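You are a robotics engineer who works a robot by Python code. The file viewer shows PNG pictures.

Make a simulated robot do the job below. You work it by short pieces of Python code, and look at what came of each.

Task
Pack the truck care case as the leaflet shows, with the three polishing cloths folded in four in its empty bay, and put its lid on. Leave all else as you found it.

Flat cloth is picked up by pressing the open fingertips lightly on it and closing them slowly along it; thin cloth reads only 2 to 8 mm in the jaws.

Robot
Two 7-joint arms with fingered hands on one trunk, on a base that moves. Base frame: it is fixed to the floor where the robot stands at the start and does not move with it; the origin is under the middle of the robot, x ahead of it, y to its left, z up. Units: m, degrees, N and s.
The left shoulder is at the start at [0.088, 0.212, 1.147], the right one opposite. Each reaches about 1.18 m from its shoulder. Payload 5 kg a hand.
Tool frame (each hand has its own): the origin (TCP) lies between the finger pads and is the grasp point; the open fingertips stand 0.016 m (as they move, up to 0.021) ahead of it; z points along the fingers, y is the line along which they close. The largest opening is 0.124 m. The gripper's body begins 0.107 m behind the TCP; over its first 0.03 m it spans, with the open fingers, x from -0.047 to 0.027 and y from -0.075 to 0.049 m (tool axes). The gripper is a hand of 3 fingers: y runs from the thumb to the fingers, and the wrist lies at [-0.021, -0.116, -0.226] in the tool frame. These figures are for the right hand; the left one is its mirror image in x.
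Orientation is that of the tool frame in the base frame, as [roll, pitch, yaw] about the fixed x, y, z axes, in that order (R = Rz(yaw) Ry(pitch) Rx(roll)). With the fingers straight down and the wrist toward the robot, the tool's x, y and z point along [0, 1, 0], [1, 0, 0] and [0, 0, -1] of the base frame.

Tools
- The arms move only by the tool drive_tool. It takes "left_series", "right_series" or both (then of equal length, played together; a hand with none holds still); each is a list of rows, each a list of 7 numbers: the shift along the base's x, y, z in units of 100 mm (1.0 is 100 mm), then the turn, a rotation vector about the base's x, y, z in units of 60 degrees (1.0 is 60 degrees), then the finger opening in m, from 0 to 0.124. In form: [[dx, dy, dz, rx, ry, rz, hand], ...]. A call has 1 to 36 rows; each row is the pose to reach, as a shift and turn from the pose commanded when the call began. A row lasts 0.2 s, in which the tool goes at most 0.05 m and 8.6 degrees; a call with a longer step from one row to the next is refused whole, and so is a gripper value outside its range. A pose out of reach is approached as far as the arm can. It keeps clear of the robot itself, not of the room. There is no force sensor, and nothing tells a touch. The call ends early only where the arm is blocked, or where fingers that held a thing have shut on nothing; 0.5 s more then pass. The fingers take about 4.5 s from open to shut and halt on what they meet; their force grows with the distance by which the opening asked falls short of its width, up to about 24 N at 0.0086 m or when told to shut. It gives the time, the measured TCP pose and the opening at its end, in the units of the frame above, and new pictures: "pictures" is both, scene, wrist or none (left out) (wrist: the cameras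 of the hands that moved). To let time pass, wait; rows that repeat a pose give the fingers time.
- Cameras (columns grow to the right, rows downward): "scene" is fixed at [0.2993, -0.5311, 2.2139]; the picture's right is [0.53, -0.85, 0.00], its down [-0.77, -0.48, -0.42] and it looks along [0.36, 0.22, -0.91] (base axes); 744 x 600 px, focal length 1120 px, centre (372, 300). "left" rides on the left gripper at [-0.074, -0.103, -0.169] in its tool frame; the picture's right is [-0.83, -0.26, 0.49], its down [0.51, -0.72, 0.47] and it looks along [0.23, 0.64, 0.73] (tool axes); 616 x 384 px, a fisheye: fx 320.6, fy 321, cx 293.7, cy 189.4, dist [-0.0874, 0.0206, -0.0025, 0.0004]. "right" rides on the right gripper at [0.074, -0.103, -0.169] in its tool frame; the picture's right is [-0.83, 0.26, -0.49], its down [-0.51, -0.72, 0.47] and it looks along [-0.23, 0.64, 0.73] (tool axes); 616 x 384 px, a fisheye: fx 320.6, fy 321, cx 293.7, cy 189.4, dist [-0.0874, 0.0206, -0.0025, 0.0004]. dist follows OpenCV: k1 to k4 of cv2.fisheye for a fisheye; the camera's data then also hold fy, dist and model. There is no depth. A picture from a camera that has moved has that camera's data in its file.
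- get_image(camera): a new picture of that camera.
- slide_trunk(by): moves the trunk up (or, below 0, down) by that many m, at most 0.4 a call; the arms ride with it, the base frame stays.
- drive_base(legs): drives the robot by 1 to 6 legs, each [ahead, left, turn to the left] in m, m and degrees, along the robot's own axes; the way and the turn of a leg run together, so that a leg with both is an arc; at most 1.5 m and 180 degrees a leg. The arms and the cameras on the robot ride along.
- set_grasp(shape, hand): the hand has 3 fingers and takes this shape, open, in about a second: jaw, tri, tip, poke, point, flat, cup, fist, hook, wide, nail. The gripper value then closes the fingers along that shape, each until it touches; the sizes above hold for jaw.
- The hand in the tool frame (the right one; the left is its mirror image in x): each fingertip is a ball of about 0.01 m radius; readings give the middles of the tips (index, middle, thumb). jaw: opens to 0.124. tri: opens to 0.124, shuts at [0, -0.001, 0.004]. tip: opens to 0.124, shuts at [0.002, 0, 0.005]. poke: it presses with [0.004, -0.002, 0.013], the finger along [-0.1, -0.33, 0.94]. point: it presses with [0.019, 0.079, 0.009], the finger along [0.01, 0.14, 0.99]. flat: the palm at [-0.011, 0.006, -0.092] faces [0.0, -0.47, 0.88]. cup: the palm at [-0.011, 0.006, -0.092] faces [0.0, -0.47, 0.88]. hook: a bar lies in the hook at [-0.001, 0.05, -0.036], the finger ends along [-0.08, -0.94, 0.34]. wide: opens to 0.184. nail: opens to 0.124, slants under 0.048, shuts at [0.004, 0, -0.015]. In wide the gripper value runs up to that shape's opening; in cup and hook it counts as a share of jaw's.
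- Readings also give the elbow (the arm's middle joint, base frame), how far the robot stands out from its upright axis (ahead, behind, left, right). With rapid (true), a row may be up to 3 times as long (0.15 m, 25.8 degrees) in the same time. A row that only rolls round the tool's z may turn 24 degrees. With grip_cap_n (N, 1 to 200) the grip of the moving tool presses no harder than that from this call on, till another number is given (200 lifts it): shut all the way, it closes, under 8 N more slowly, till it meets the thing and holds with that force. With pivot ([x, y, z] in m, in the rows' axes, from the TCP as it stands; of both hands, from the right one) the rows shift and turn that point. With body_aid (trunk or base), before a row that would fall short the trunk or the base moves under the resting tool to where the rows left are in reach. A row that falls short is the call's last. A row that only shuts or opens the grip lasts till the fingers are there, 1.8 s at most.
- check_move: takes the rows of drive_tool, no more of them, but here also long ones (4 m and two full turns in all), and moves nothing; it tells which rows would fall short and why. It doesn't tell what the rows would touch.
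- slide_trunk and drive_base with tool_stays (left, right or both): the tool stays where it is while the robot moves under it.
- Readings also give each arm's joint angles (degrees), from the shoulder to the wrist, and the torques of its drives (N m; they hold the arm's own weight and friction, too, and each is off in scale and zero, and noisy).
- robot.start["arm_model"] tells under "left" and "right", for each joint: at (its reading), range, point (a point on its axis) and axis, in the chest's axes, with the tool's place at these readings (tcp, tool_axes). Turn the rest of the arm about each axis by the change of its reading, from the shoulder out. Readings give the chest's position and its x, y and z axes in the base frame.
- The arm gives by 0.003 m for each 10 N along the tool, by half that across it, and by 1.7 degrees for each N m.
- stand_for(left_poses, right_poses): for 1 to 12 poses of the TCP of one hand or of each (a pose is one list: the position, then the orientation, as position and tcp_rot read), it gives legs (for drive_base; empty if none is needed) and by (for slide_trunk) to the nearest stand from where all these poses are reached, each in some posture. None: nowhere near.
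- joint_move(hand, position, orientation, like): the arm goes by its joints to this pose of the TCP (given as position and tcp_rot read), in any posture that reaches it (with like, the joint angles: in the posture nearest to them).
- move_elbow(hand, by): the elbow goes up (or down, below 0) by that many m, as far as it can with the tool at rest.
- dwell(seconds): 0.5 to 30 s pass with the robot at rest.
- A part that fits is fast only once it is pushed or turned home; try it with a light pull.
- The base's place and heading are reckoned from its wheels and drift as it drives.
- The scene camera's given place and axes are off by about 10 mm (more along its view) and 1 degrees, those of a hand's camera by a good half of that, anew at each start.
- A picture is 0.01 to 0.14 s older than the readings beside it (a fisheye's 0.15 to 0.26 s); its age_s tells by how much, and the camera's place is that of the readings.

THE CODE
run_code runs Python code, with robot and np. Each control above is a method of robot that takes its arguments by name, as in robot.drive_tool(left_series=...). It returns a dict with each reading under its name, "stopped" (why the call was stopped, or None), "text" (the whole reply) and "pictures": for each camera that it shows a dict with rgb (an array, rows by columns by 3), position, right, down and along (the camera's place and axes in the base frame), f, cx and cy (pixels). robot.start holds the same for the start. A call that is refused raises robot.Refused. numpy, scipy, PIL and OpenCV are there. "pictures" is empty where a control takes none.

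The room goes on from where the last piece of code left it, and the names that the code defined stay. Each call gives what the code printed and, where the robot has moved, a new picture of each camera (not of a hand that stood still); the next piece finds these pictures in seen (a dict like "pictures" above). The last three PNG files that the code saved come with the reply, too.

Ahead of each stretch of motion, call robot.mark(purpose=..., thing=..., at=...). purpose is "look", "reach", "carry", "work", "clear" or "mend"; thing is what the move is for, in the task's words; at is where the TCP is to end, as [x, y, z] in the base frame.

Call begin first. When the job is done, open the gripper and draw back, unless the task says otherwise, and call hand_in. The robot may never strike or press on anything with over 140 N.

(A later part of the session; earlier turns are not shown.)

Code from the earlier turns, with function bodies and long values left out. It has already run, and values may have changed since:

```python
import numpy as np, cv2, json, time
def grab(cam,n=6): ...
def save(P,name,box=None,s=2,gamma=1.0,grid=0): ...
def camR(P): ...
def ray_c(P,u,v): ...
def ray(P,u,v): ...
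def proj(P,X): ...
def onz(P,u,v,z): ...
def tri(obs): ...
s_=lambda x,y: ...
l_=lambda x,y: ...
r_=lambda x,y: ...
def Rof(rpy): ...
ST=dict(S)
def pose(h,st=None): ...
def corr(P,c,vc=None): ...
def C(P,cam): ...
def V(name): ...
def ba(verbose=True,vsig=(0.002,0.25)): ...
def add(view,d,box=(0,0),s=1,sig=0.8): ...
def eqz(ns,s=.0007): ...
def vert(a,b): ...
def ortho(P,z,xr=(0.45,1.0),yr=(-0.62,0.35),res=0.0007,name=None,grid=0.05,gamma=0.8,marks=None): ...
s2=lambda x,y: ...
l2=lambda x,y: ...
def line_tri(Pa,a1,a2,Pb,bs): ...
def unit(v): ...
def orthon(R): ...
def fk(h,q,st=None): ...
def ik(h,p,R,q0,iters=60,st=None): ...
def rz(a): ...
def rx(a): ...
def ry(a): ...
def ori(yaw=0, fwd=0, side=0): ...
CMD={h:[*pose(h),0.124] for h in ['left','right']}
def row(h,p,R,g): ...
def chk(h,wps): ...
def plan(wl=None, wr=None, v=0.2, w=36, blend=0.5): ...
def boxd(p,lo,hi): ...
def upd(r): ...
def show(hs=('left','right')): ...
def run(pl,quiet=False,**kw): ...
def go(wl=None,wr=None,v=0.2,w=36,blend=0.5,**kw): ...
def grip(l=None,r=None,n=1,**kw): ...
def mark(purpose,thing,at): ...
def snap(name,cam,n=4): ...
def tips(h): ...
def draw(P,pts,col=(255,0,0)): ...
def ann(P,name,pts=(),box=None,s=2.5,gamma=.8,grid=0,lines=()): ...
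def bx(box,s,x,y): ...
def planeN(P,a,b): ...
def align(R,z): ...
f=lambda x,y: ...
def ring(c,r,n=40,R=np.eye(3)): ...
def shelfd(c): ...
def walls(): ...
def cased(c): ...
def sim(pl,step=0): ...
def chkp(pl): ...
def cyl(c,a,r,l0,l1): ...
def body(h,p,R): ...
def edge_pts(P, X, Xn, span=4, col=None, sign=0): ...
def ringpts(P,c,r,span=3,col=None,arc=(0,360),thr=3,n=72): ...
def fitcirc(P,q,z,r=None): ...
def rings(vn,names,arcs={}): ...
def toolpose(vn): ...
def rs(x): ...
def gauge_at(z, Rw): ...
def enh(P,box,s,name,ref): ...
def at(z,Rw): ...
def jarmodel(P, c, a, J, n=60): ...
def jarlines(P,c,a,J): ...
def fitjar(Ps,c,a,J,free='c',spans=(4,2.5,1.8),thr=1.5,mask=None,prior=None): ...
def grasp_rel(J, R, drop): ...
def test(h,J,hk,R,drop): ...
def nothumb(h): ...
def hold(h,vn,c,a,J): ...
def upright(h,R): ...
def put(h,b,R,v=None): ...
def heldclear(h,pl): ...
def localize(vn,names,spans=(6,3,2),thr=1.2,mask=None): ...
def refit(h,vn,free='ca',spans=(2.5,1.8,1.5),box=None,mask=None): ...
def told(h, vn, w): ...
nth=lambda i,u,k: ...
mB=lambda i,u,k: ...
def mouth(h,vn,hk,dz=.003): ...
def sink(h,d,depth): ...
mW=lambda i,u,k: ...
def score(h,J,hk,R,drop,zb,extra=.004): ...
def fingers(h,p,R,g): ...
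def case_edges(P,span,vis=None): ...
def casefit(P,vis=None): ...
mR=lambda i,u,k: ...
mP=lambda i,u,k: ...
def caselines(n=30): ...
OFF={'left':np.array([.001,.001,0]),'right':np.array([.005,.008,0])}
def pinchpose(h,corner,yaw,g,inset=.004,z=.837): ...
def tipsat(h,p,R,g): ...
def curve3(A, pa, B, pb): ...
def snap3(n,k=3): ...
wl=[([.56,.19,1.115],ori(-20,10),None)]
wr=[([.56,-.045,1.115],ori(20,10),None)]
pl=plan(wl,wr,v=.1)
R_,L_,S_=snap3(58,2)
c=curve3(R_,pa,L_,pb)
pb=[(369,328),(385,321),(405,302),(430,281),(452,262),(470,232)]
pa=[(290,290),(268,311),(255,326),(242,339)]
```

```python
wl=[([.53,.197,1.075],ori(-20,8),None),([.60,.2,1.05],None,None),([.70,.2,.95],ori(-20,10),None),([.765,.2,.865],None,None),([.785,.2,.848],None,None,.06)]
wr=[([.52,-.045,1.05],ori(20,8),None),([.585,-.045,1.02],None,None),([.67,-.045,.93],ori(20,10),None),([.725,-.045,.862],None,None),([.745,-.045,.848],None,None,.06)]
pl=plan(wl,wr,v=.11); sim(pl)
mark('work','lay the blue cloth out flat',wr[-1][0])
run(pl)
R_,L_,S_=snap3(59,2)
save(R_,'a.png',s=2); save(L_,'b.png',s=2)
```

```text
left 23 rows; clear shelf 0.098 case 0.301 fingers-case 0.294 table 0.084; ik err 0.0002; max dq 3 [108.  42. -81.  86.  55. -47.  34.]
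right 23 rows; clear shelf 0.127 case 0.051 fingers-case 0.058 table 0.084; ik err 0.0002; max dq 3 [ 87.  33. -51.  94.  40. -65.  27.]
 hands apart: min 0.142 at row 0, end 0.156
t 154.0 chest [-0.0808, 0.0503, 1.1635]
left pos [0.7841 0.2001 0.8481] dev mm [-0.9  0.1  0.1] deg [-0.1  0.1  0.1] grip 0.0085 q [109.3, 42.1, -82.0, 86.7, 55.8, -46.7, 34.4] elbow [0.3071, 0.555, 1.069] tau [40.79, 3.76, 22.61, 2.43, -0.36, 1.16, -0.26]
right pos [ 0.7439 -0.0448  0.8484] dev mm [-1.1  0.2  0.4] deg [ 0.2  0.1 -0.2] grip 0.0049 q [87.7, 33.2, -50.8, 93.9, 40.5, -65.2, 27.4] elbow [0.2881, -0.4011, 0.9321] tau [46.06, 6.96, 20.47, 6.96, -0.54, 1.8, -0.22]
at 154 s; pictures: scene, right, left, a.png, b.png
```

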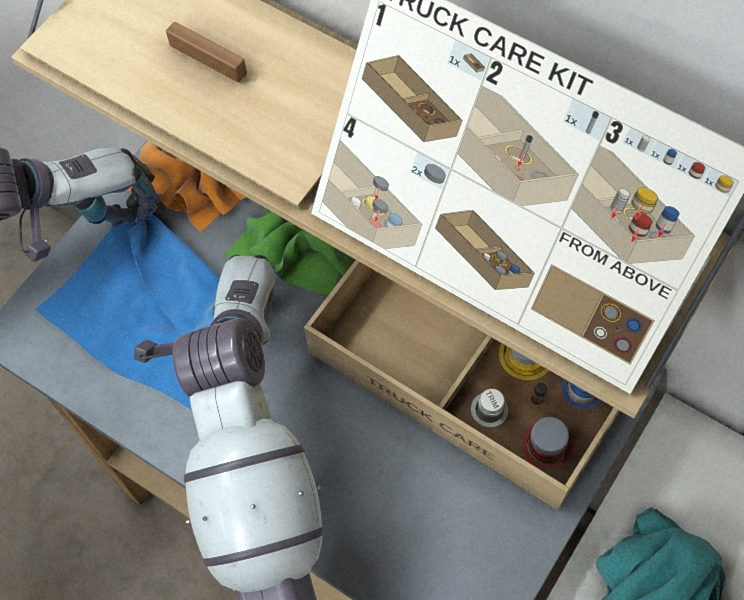

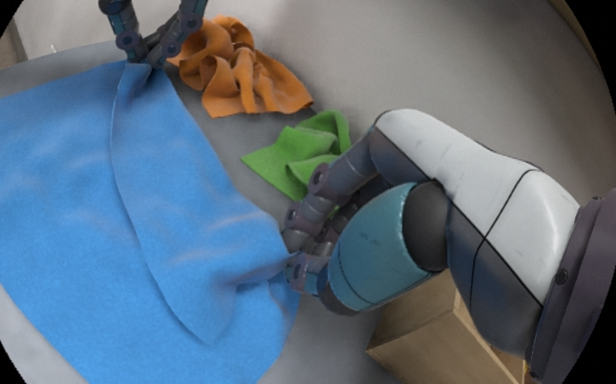

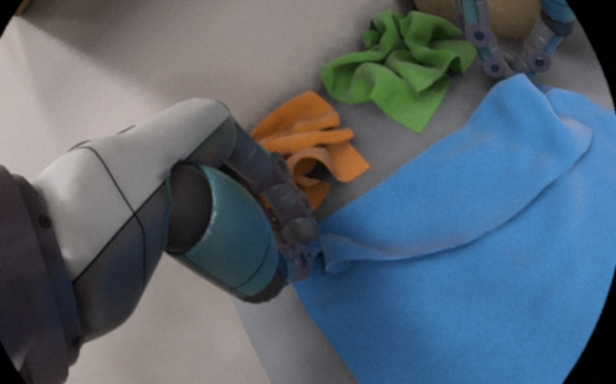

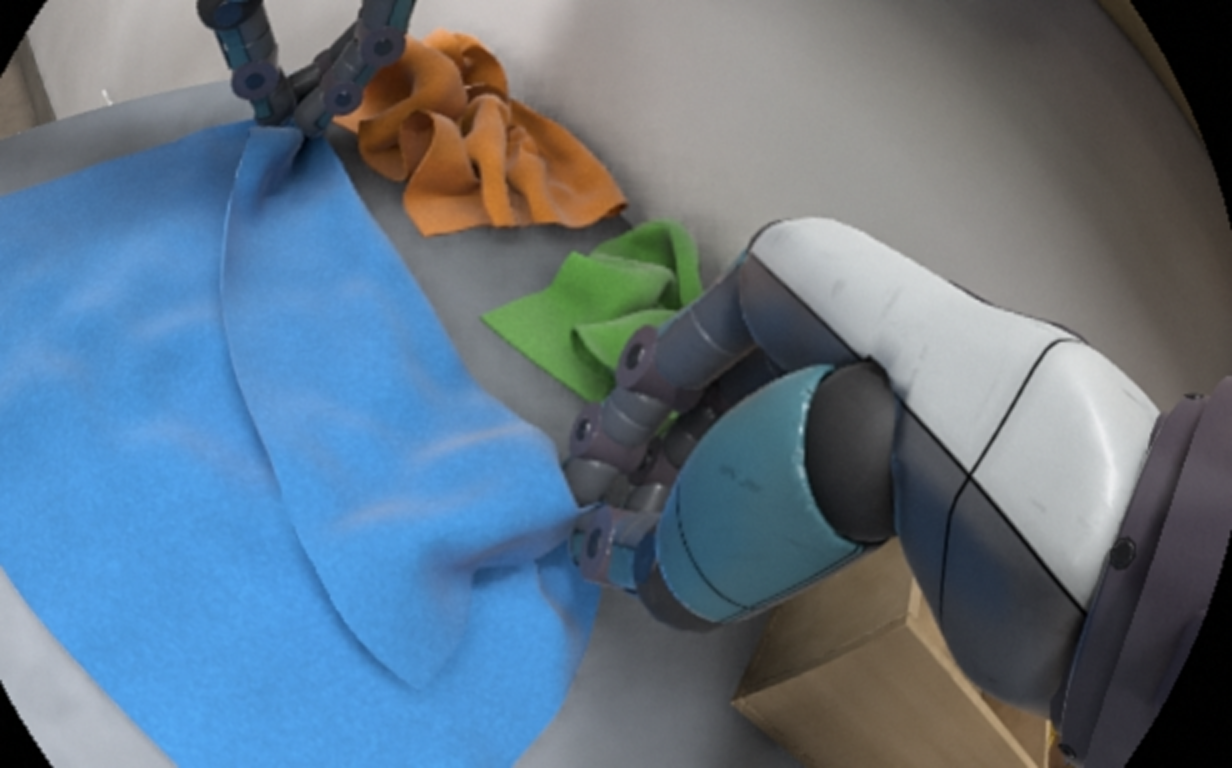

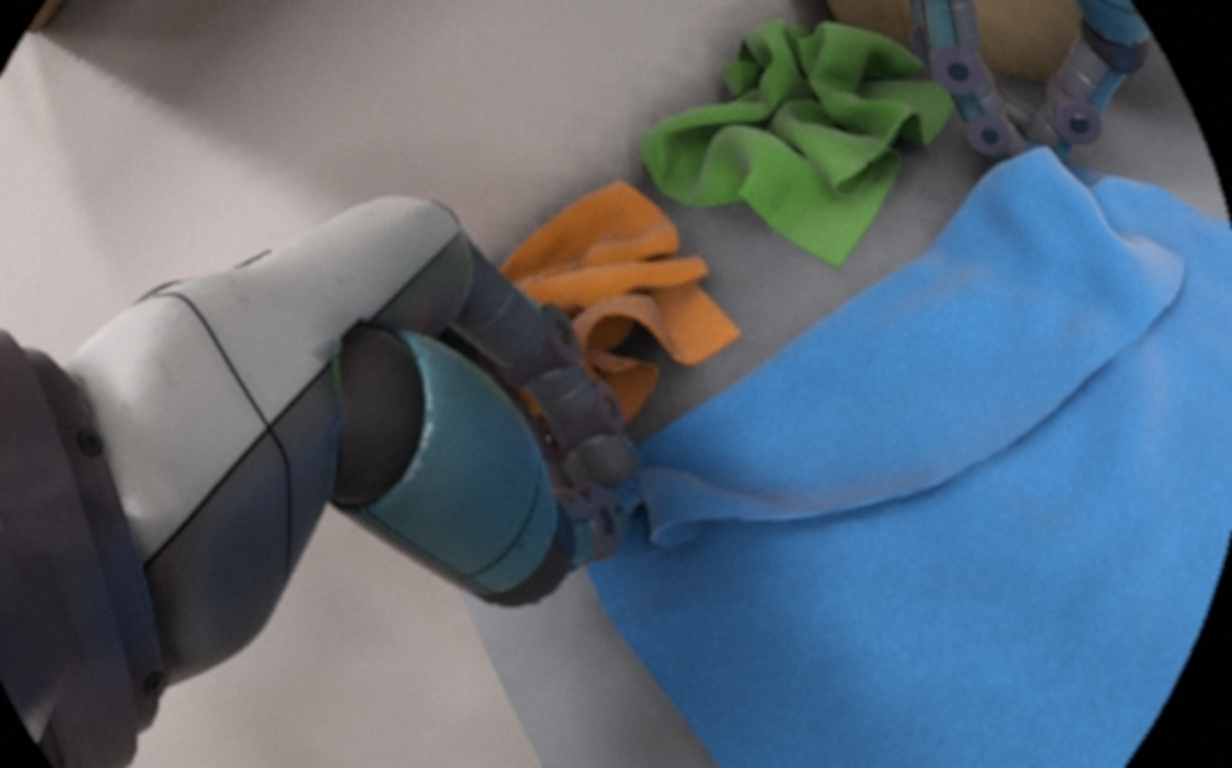

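```python
kw=dict(xr=(0.47,0.87),yr=(-0.16,0.30),res=0.0005)
ortho(S_,0.823,name='a.png',**kw); ortho(R_,0.823,name='b.png',**kw); ortho(L_,0.823,name='c.png',**kw)
```

```text
at 154 s; pictures: a.png, b.png, c.png
```

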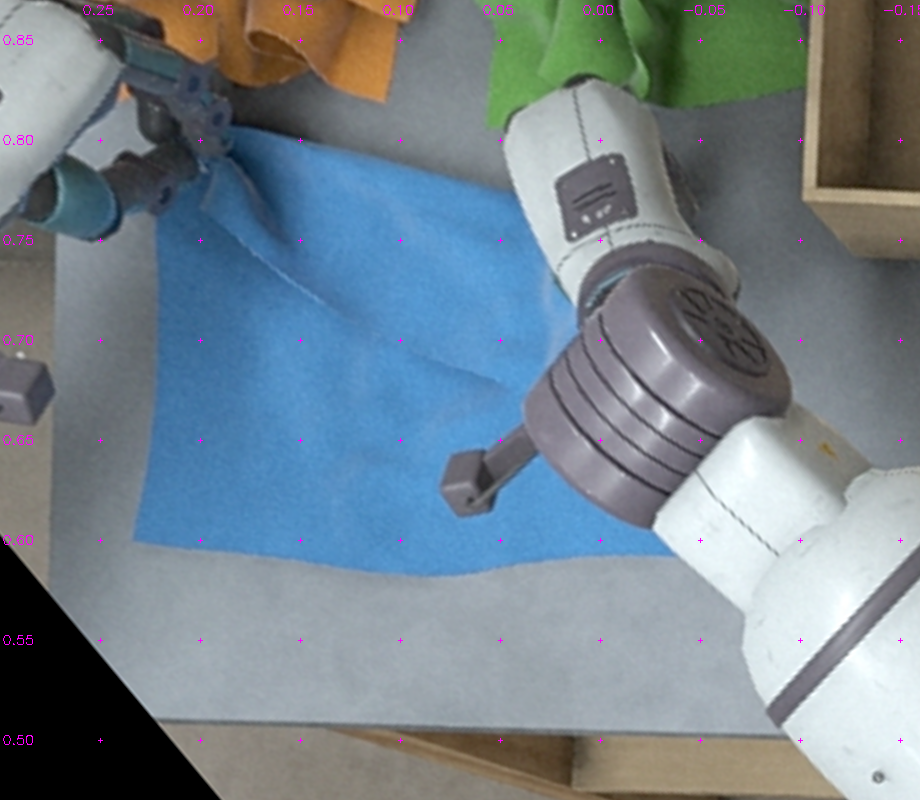

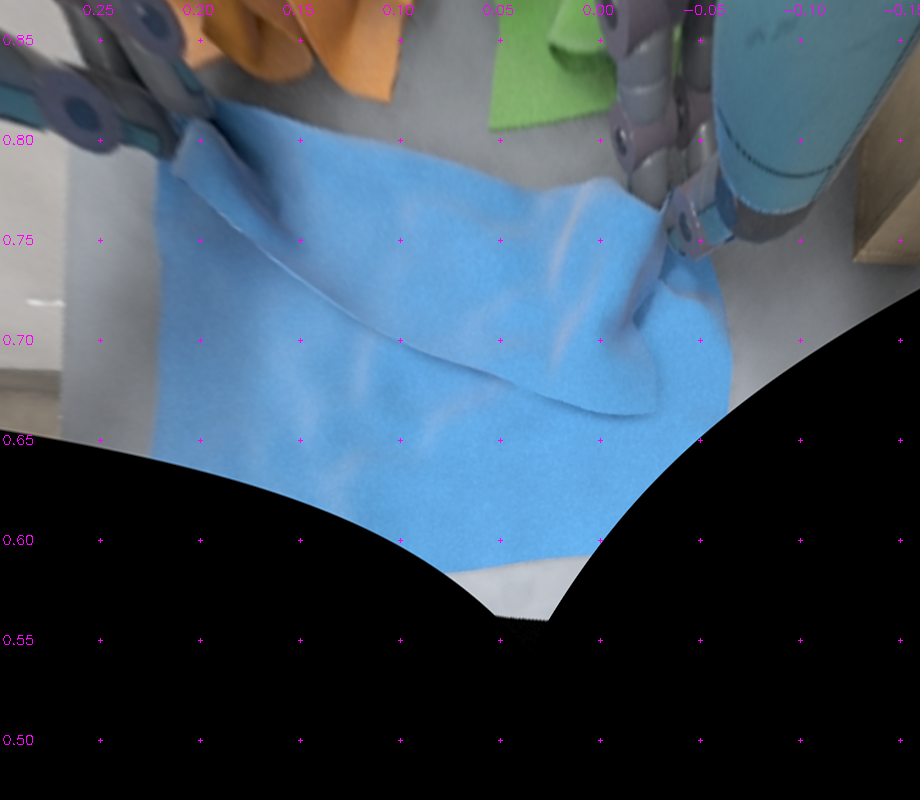

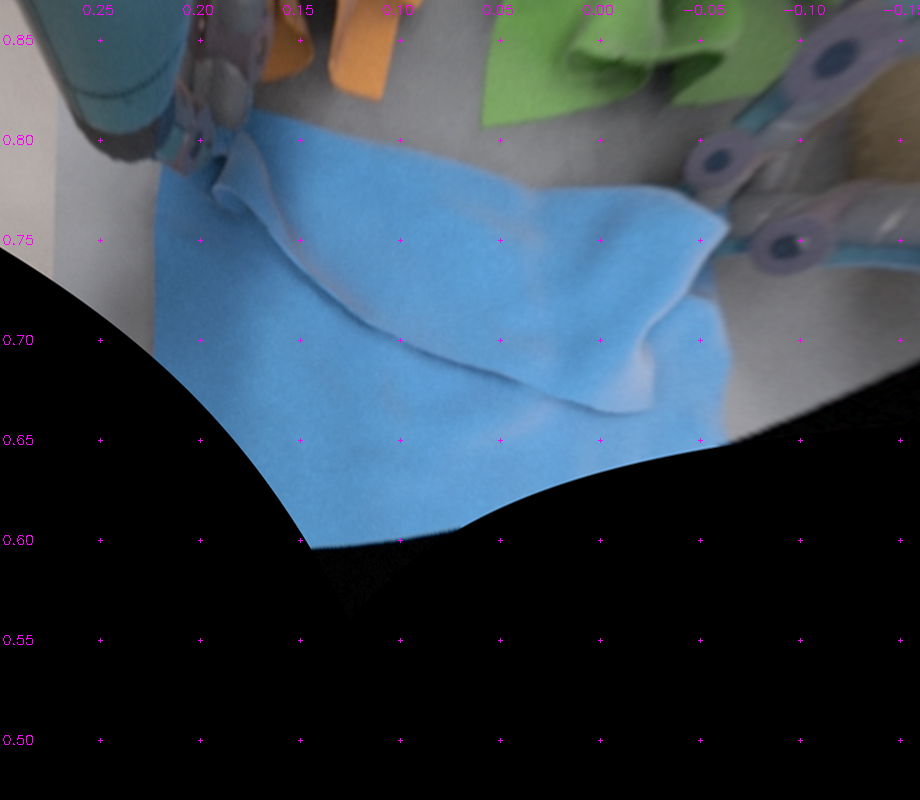

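```python
pL,RL=pinchpose('left',np.array([.600,.233]),-40,.034,inset=.010,z=.8355); pR,RR=pinchpose('right',np.array([.593,-.065]),40,.034,inset=.010,z=.8355)
mark('clear','far edge of the blue cloth',CMD['right'][0]+[0,0,.04])
grip(l=.034,r=.034,n=2,quiet=True)
a,b=CMD['left'][0],CMD['right'][0]
wl=[(a+[-.005,0,.04],None,None,.12),(pL+[.04,0,.065],ori(-35,2),None),(pL+[0,0,.045],RL,None)]
wr=[(b+[-.005,0,.04],None,None,.12),(pR+[.04,0,.065],ori(35,2),None),(pR+[0,0,.045],RR,None)]
pl=plan(wl,wr,v=.18); sim(pl)
mark('reach','near corners of the blue cloth',pR)
run(pl)
R_,L_,S_=snap3(60,2)
kw=dict(xr=(0.47,0.87),yr=(-0.16,0.30),res=0.0005)
mk=[x[:2] for x in tipsat('left',pL+OFF['left'],RL,.034)]+[x[:2] for x in tipsat('right',pR+OFF['right'],RR,.034)]
ortho(R_,0.823,name='b.png',marks=mk,**kw); ortho(L_,0.823,name='c.png',marks=mk,**kw); ortho(S_,0.823,name='a.png',marks=mk,**kw);
```

```text
left 9 rows; clear shelf 0.090 case 0.302 fingers-case 0.290 table 0.089; ik err 0.0002; max dq 5 [113.  53. -83. 105.  76. -55.  14.]
right 9 rows; clear shelf 0.113 case 0.054 fingers-case 0.060 table 0.089; ik err 0.0002; max dq 5 [ 89.  40. -51. 106.  61. -75.  12.]
 hands apart: min 0.153 at row 8, end 0.153
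t 157.7 chest [-0.0808, 0.0503, 1.1626]
left pos [0.6268 0.2077 0.8807] dev mm [-0.9 -0.2  0.2] deg [ 0.2 -0.1  0.1] grip 0.0336 q [113.0, 53.0, -82.7, 105.0, 75.3, -55.0, 14.5] elbow [0.25, 0.6221, 1.1019] tau [33.99, 3.92, 23.47, -0.22, 0.0, 1.24, -0.27]
right pos [ 0.6207 -0.0477  0.8807] dev mm [-0.8  0.5  0.2] deg [-0.1 -0.2 -0.2] grip 0.0332 q [89.4, 40.3, -50.7, 106.1, 60.7, -74.8, 12.6] elbow [0.267, -0.4498, 0.9598] tau [42.58, 8.16, 20.96, 4.51, -0.09, 1.65, -0.3]
at 158 s; pictures: scene, right, left, b.png, c.png, a.png
```

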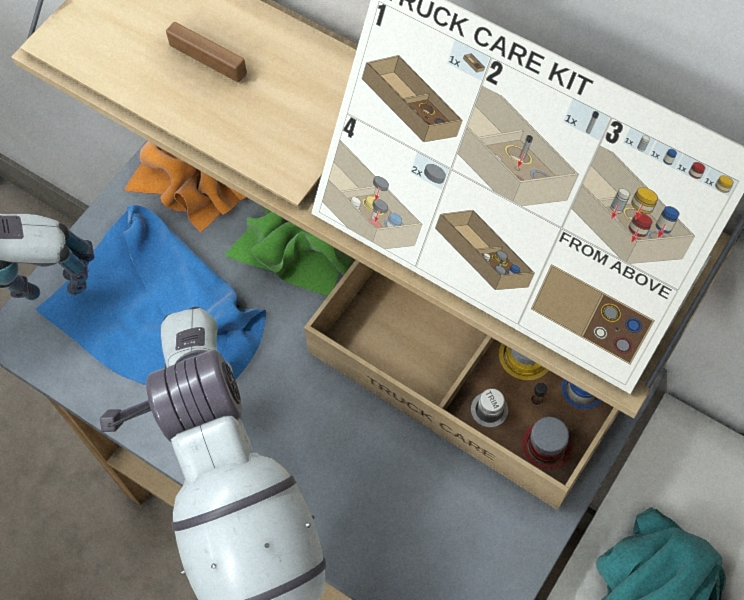

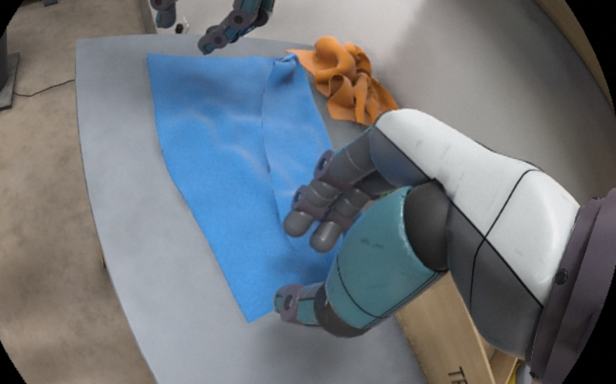

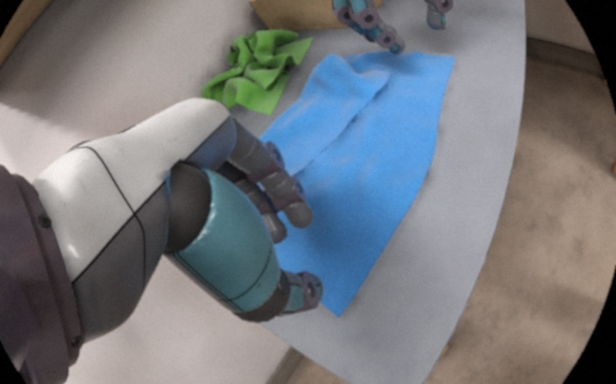

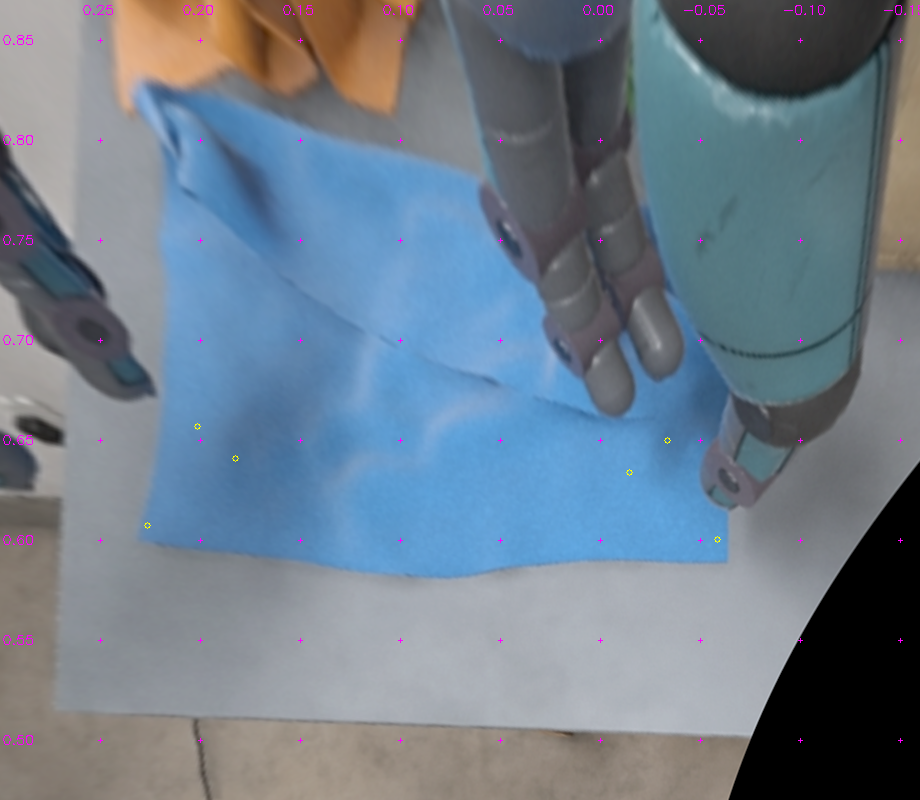

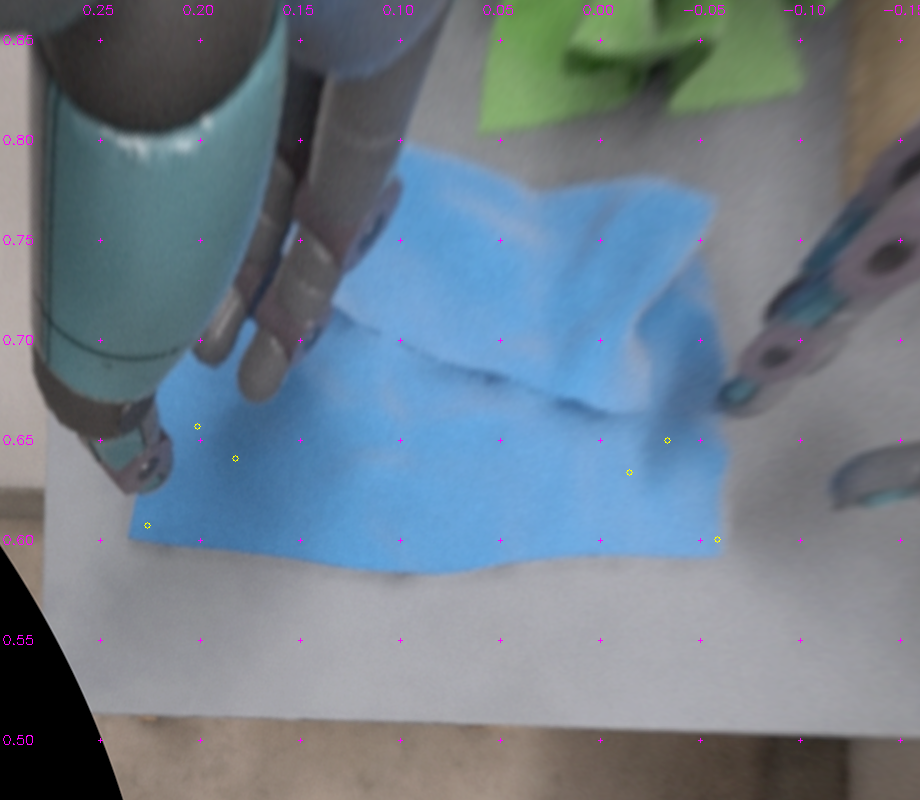

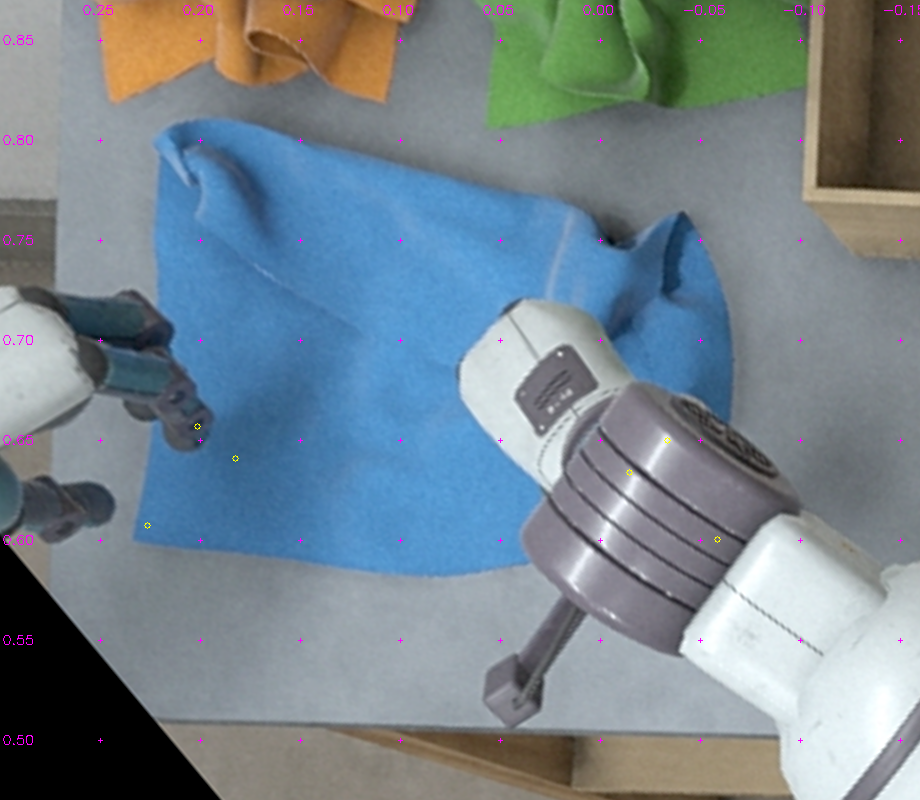

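```python
g0=.028
pL,RL=pinchpose('left',np.array([.601,.235]),-45,g0,inset=.010,z=.8352); pR,RR=pinchpose('right',np.array([.589,-.064]),45,g0,inset=.010,z=.8352)
mark('reach','near corners of the blue cloth',pR)
go([(pL+[0,0,.012],RL,g0,.08),(pL,RL,g0,.035)],[(pR+[0,0,.012],RR,g0,.08),(pR,RR,g0,.035)],blend=.3)
mark('work','pinch the near corners of the blue cloth',pR)
gs=[.024,.02,.016,.012,.008,.004,0,0,0]
run({'left':[(pL,RL,g) for g in gs],'right':[(pR,RR,g) for g in gs]})
print(ST['left_fingertips'],ST['right_fingertips'])
R_,L_,S_=snap3(61,2)
save(R_,'a.png',box=(200,170,380,350),s=5); save(L_,'b.png',box=(210,170,390,350),s=5); save(R_,'c.png',box=(60,0,300,150),s=4)
```

```text
t 159.3 chest [-0.0814, 0.0505, 1.1635]
left pos [0.6235 0.2102 0.8364] dev mm [-0.9  0.6  1.2] deg [-0.  -0.   0.2] grip 0.0281 q [109.2, 53.0, -83.0, 103.1, 77.3, -51.3, 6.6] elbow [0.246, 0.622, 1.0821] tau [33.62, 4.09, 22.21, 0.44, -0.13, 1.12, -0.14]
right pos [ 0.6125 -0.0466  0.8379] dev mm [-0.7  0.3  2.7] deg [ 0.1 -0.1 -0.2] grip 0.0283 q [86.5, 41.2, -52.2, 105.2, 62.3, -70.3, 6.5] elbow [0.253, -0.4559, 0.9459] tau [38.64, 9.85, 18.92, 4.37, -0.14, 1.05, -0.33]
t 162.1 chest [-0.0811, 0.0504, 1.1634]
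left pos [0.6236 0.2101 0.8361] dev mm [-0.8  0.5  0.9] deg [-0.1  0.1  0.2] grip 0.005 q [109.2, 53.0, -83.0, 103.1, 77.2, -51.3, 6.6] elbow [0.246, 0.622, 1.0821] tau [33.76, 5.05, 22.85, 2.42, -0.13, 1.15, -0.14]
right pos [ 0.6126 -0.0467  0.8365] dev mm [-0.6  0.2  1.3] deg [ 0.1 -0.1 -0.2] grip 0.005 q [86.4, 41.1, -52.2, 105.1, 62.3, -70.3, 6.5] elbow [0.2529, -0.4549, 0.945] tau [41.04, 9.37, 20.02, 4.8, -0.07, 1.18, -0.3]
[[-0.0128, 0.0118, 0.0039], [0.0127, 0.0082, 0.0021], [-0.0013, -0.0058, 0.0012]] [[0.0105, 0.0094, 0.0037], [-0.0125, 0.0075, 0.0016], [0.0006, -0.0023, -0.0005]]
at 162 s; pictures: scene, right, left, a.png, b.png, c.png
```

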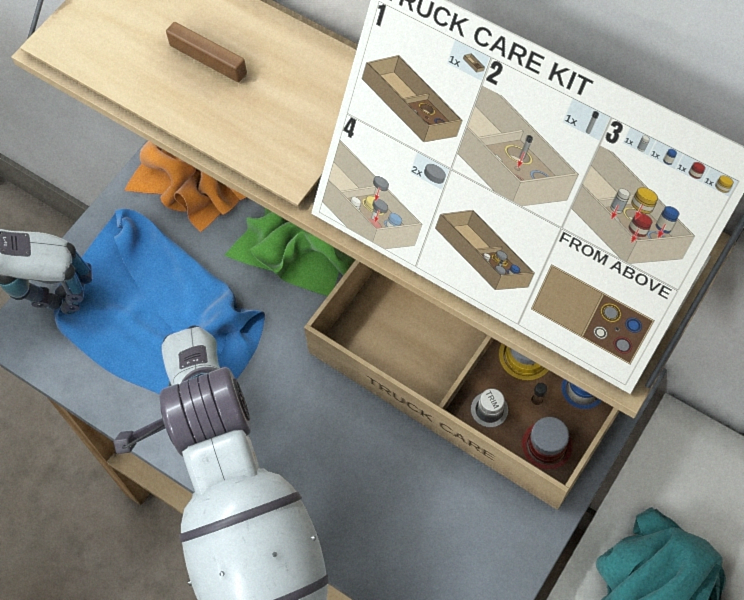

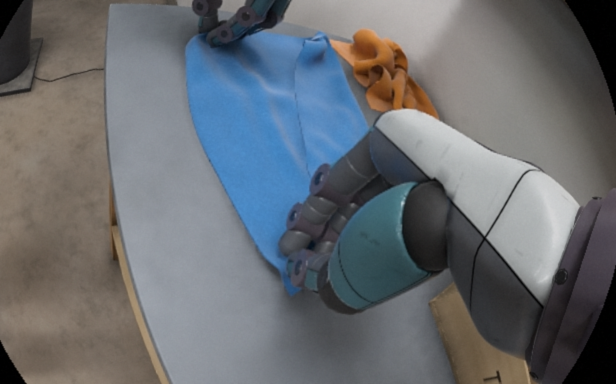

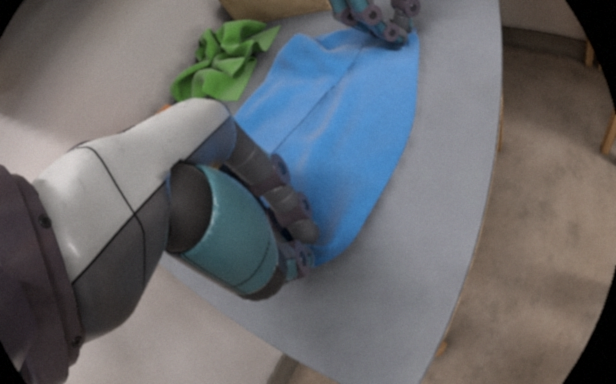

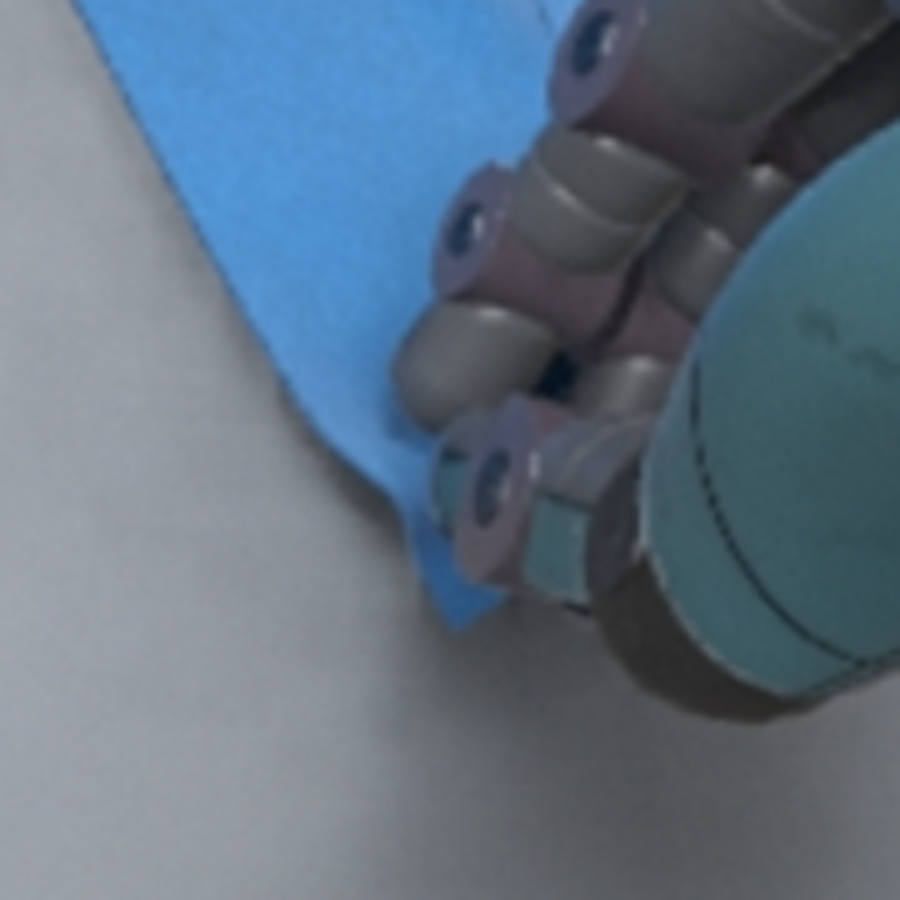

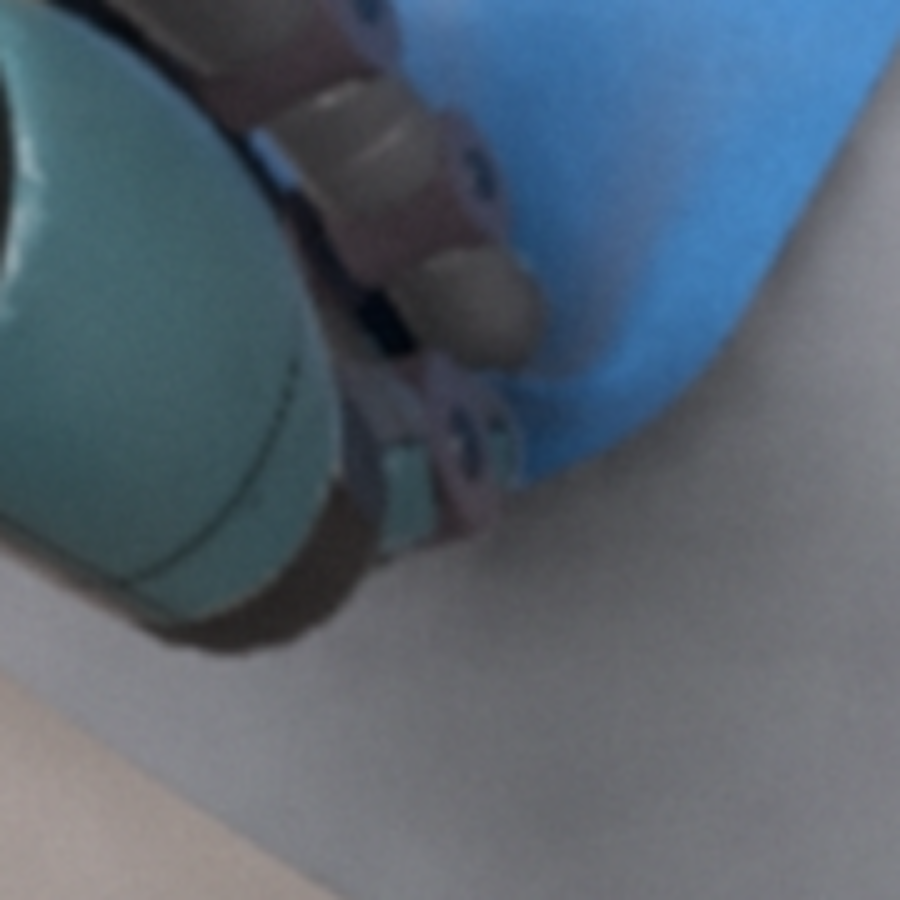

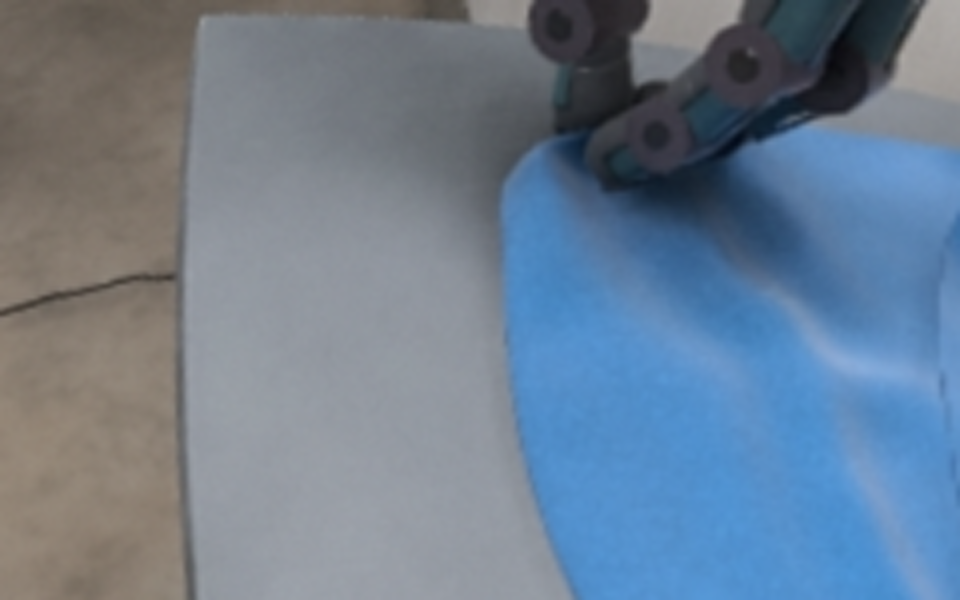

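```python
yc=.08; hw=.128
wl=[(pL+[0,0,.025],None,None,.06),([.60,yc+hw,1.0],ori(-42,5),None),([.545,yc+hw,1.145],ori(-40,8),None)]
wr=[(pR+[0,0,.025],None,None,.06),([.60,yc-hw-.006,1.0],ori(42,5),None),([.545,yc-hw-.006,1.145],ori(40,8),None)]
pl=plan(wl,wr,v=.14); sim(pl)
mark('work','lift the blue cloth by two corners',wr[-1][0])
run(pl)
R_,L_,S_=snap3(62,1)
save(R_,'a.png',s=2); save(L_,'b.png',s=2)
```

```text
left 16 rows; clear shelf 0.137 case 0.311 fingers-case 0.298 table 0.072; ik err 0.0001; max dq 2 [129.  59. -71. 116.  89. -68.  20.]
right 16 rows; clear shelf 0.131 case 0.118 fingers-case 0.123 table 0.072; ik err 0.0001; max dq 2 [106.  43. -41. 116.  75. -88.  22.]
 hands apart: min 0.150 at row 0, end 0.171
STOPPED stopped in row 7 (right hand): the held thing left the tool; the commanded pose is now the measured one time: 163.7
left_position: [0.6105, 0.2088, 0.9289]
left_tcp_rot: [177.7, -0.1, 46.2]
left_grip_width: 0.0048
left_shape: tri
left_fingertips: [[-0.0128, 0.0118, 0.0039], [0.0134, 0.0071, 0.002], [-0.0013, -0.0058, 0.0012]]
left_joint angles: [115.2, 55.4, -80.6, 107.7, 80.5, -55.5, 10.0]
left_joint torques: [34.49, 3.21, 22.08, 0.81, -0.21, 1.19, -0.11]
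left_elbow: [0.2359, 0.635, 1.1179]
right_position: [0.6054, -0.0496, 0.9296]
right_tcp_rot: [177.5, 0.2, 133.6]
right_grip_width: 0.0
right_shape: tri
right_fingertips: [[0.0123, 0.0071, 0.0039], [-0.012, 0.0046, 0.0039], [0.0012, -0.0047, 0.003]]
right_joint angles: [91.3, 41.9, -48.4, 108.9, 65.5, -75.6, 10.2]
right_joint torques: [41.61, 7.7, 20.04, 3.1, -0.18, 1.51, -0.22]
right_elbow: [0.266, -0.4619, 0.9761]
left joints allow a turn about the tool's z of: [180.0, -160.0]
right joints allow a turn about the tool's z of: [150.0, -180.0]
trunk travel left (down, up): [-0.344, 0.219]
robot x, y, heading: [-0.1524, 0.0519, 0.1]
stands out: [0.82, 0.29, 0.67, 0.6]
chest position: [-0.0819, 0.0503, 1.163]
chest axes: [[0.8407, -0.002, -0.5415], [0.0024, 1.0, 0.0001], [0.5415, -0.0014, 0.8407]]
stopped in row 7 (right hand): the held thing left the tool; the commanded pose is now the measured one
left pos [0.6105 0.2088 0.9289] dev mm [  65.5    0.8 -216.1] deg [ 3.9  4.2 -3.8] grip 0.0048 q [115.2, 55.4, -80.6, 107.7, 80.5, -55.5, 10.0] elbow [0.2359, 0.635, 1.1179] tau [34.49, 3.21, 22.08, 0.81, -0.21, 1.19, -0.11]
right pos [ 0.6054 -0.0496  0.9296] dev mm [  60.4    4.4 -215.4] deg [-3.8  4.   3.6] grip 0.0 q [91.3, 41.9, -48.4, 108.9, 65.5, -75.6, 10.2] elbow [0.266, -0.4619, 0.9761] tau [41.61, 7.7, 20.04, 3.1, -0.18, 1.51, -0.22]
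Traceback (most recent call last):
  File "code105", line 6, in <module>
    run(pl)
    ~~~^^^^
  File "code8", line 69, in run
    raise RuntimeError('stopped')
RuntimeError: stopped
at 164 s; pictures: scene, right, left
```

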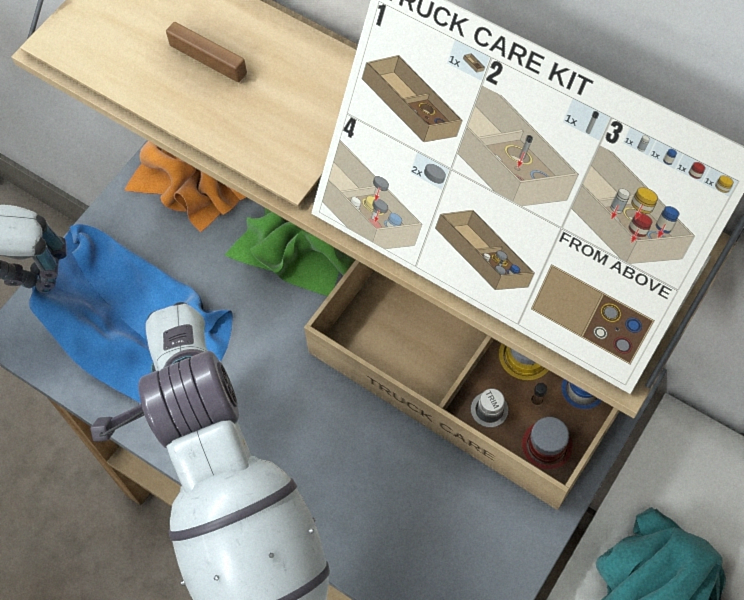

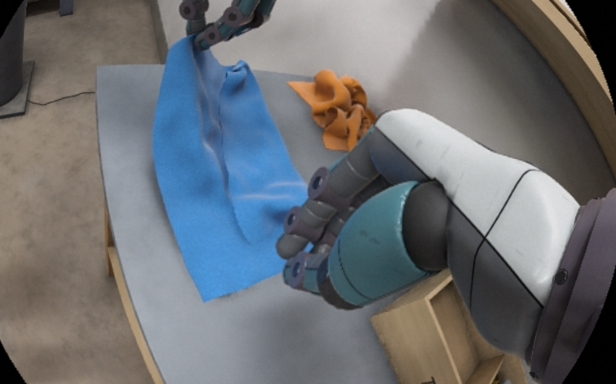

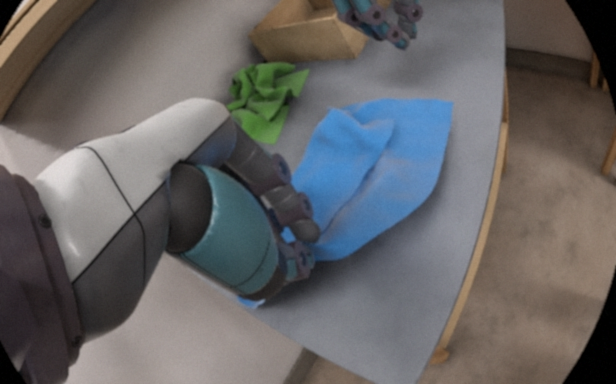

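```python
R_,L_,S_=snap3(62,2)
kw=dict(xr=(0.47,0.87),yr=(-0.16,0.30),res=0.0005)
ortho(R_,0.823,name='b.png',**kw); ortho(L_,0.823,name='c.png',**kw); save(R_,'a.png',box=(140,0,300,120),s=6)
```

```text
at 164 s; pictures: b.png, c.png, a.png
```

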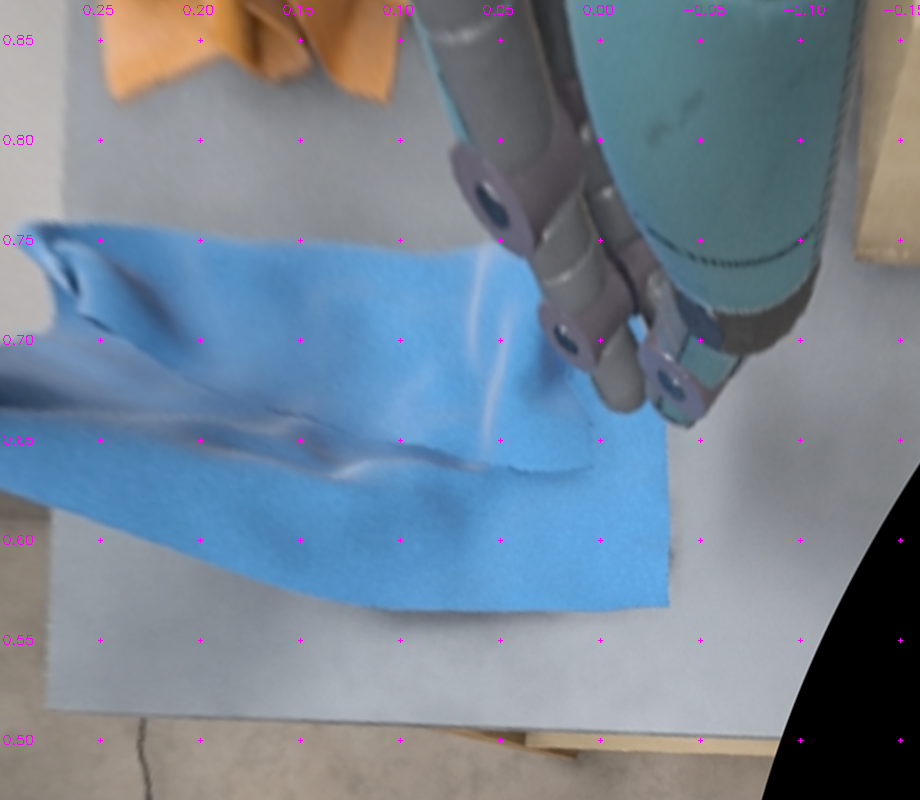

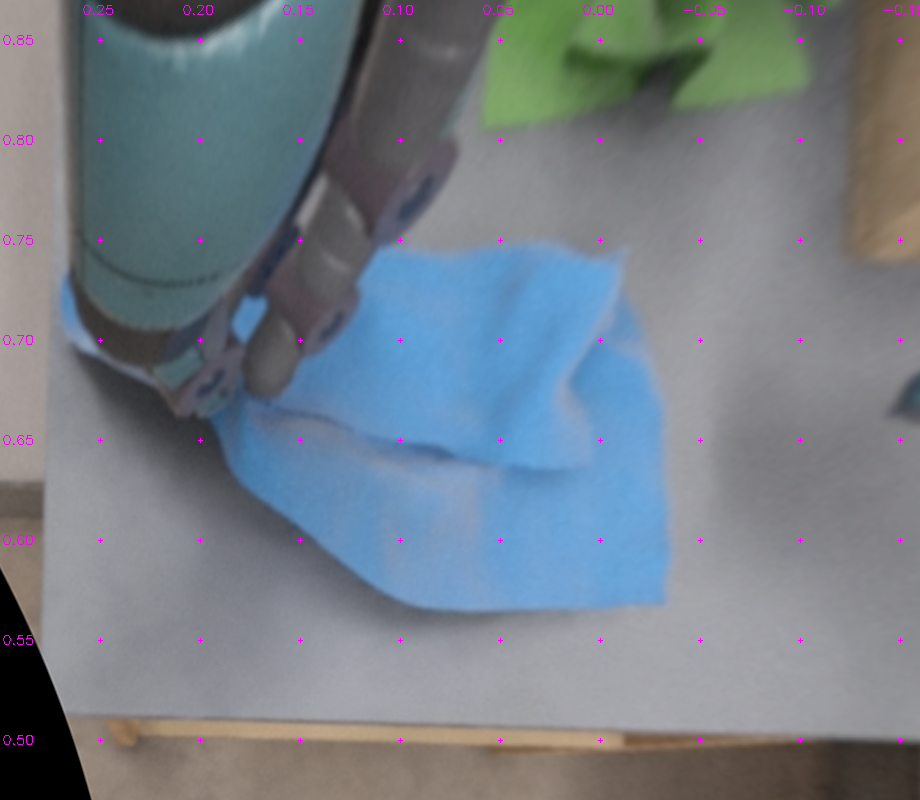

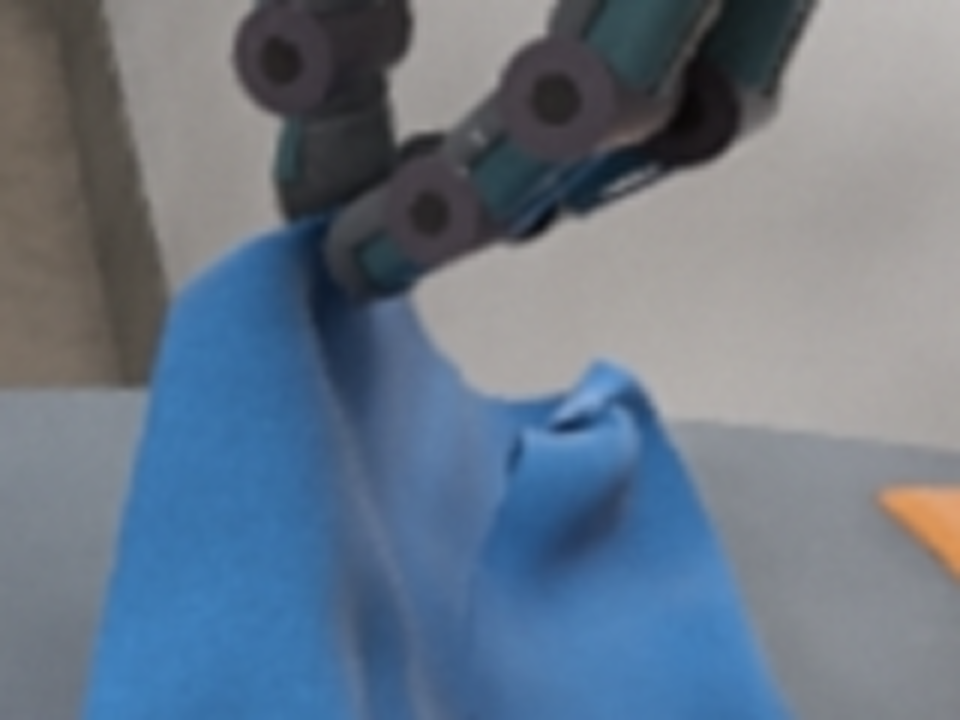

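```python
g0=.033
pR,_=pinchpose('right',np.array([.567,-.034]),48,g0,inset=.012,z=.8348); RR=ori(48,-4)
mark('mend','slipped corner of the blue cloth',pR)
go(None,[(pR+[0,0,.03],RR,g0,.08),(pR,RR,g0,.04)],blend=.3)
print(ST['right_fingertips'])
snap('r63a','right',2)
gs=[.029,.025,.021,.017,.013,.009,.004,0,0,0]
run({'right':[(pR,RR,g) for g in gs]})
print(ST['right_fingertips'])
R_,L_,S_=snap3(63,2)
save(V('r63a'),'b.png',box=(200,170,380,350),s=5); save(R_,'a.png',box=(200,170,380,350),s=5); save(L_,'c.png',box=(340,20,500,160),s=6)
```

```text
t 166.5 chest [-0.0817, 0.0504, 1.163]
right pos [ 0.5937 -0.0115  0.8386] dev mm [0.8 0.8 3.8] deg [ 0.3 -0.3 -0.2] grip 0.0328 q [88.0, 37.3, -53.7, 105.4, 62.1, -75.6, 7.2] elbow [0.274, -0.4292, 0.9419] tau [37.06, 7.73, 16.3, 4.22, 0.08, 0.4, -0.36]
[[0.0118, 0.0261, 0.0051], [-0.0124, 0.0238, 0.0043], [-0.0002, -0.0267, 0.0036]]
t 170.2 chest [-0.0812, 0.0507, 1.1627]
right pos [ 0.5944 -0.0114  0.8377] dev mm [1.5 0.9 2.9] deg [ 0.3 -0.3 -0.2] grip 0.0 q [88.0, 37.3, -53.7, 105.4, 62.0, -75.6, 7.2] elbow [0.274, -0.4292, 0.9419] tau [36.96, 7.52, 15.53, 4.06, 0.11, -0.04, -0.34]
[[0.0121, 0.0076, 0.0046], [-0.0124, 0.0051, 0.0056], [-0.0002, -0.0075, 0.0042]]
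at 171 s; pictures: scene, right, b.png, a.png, c.png
```

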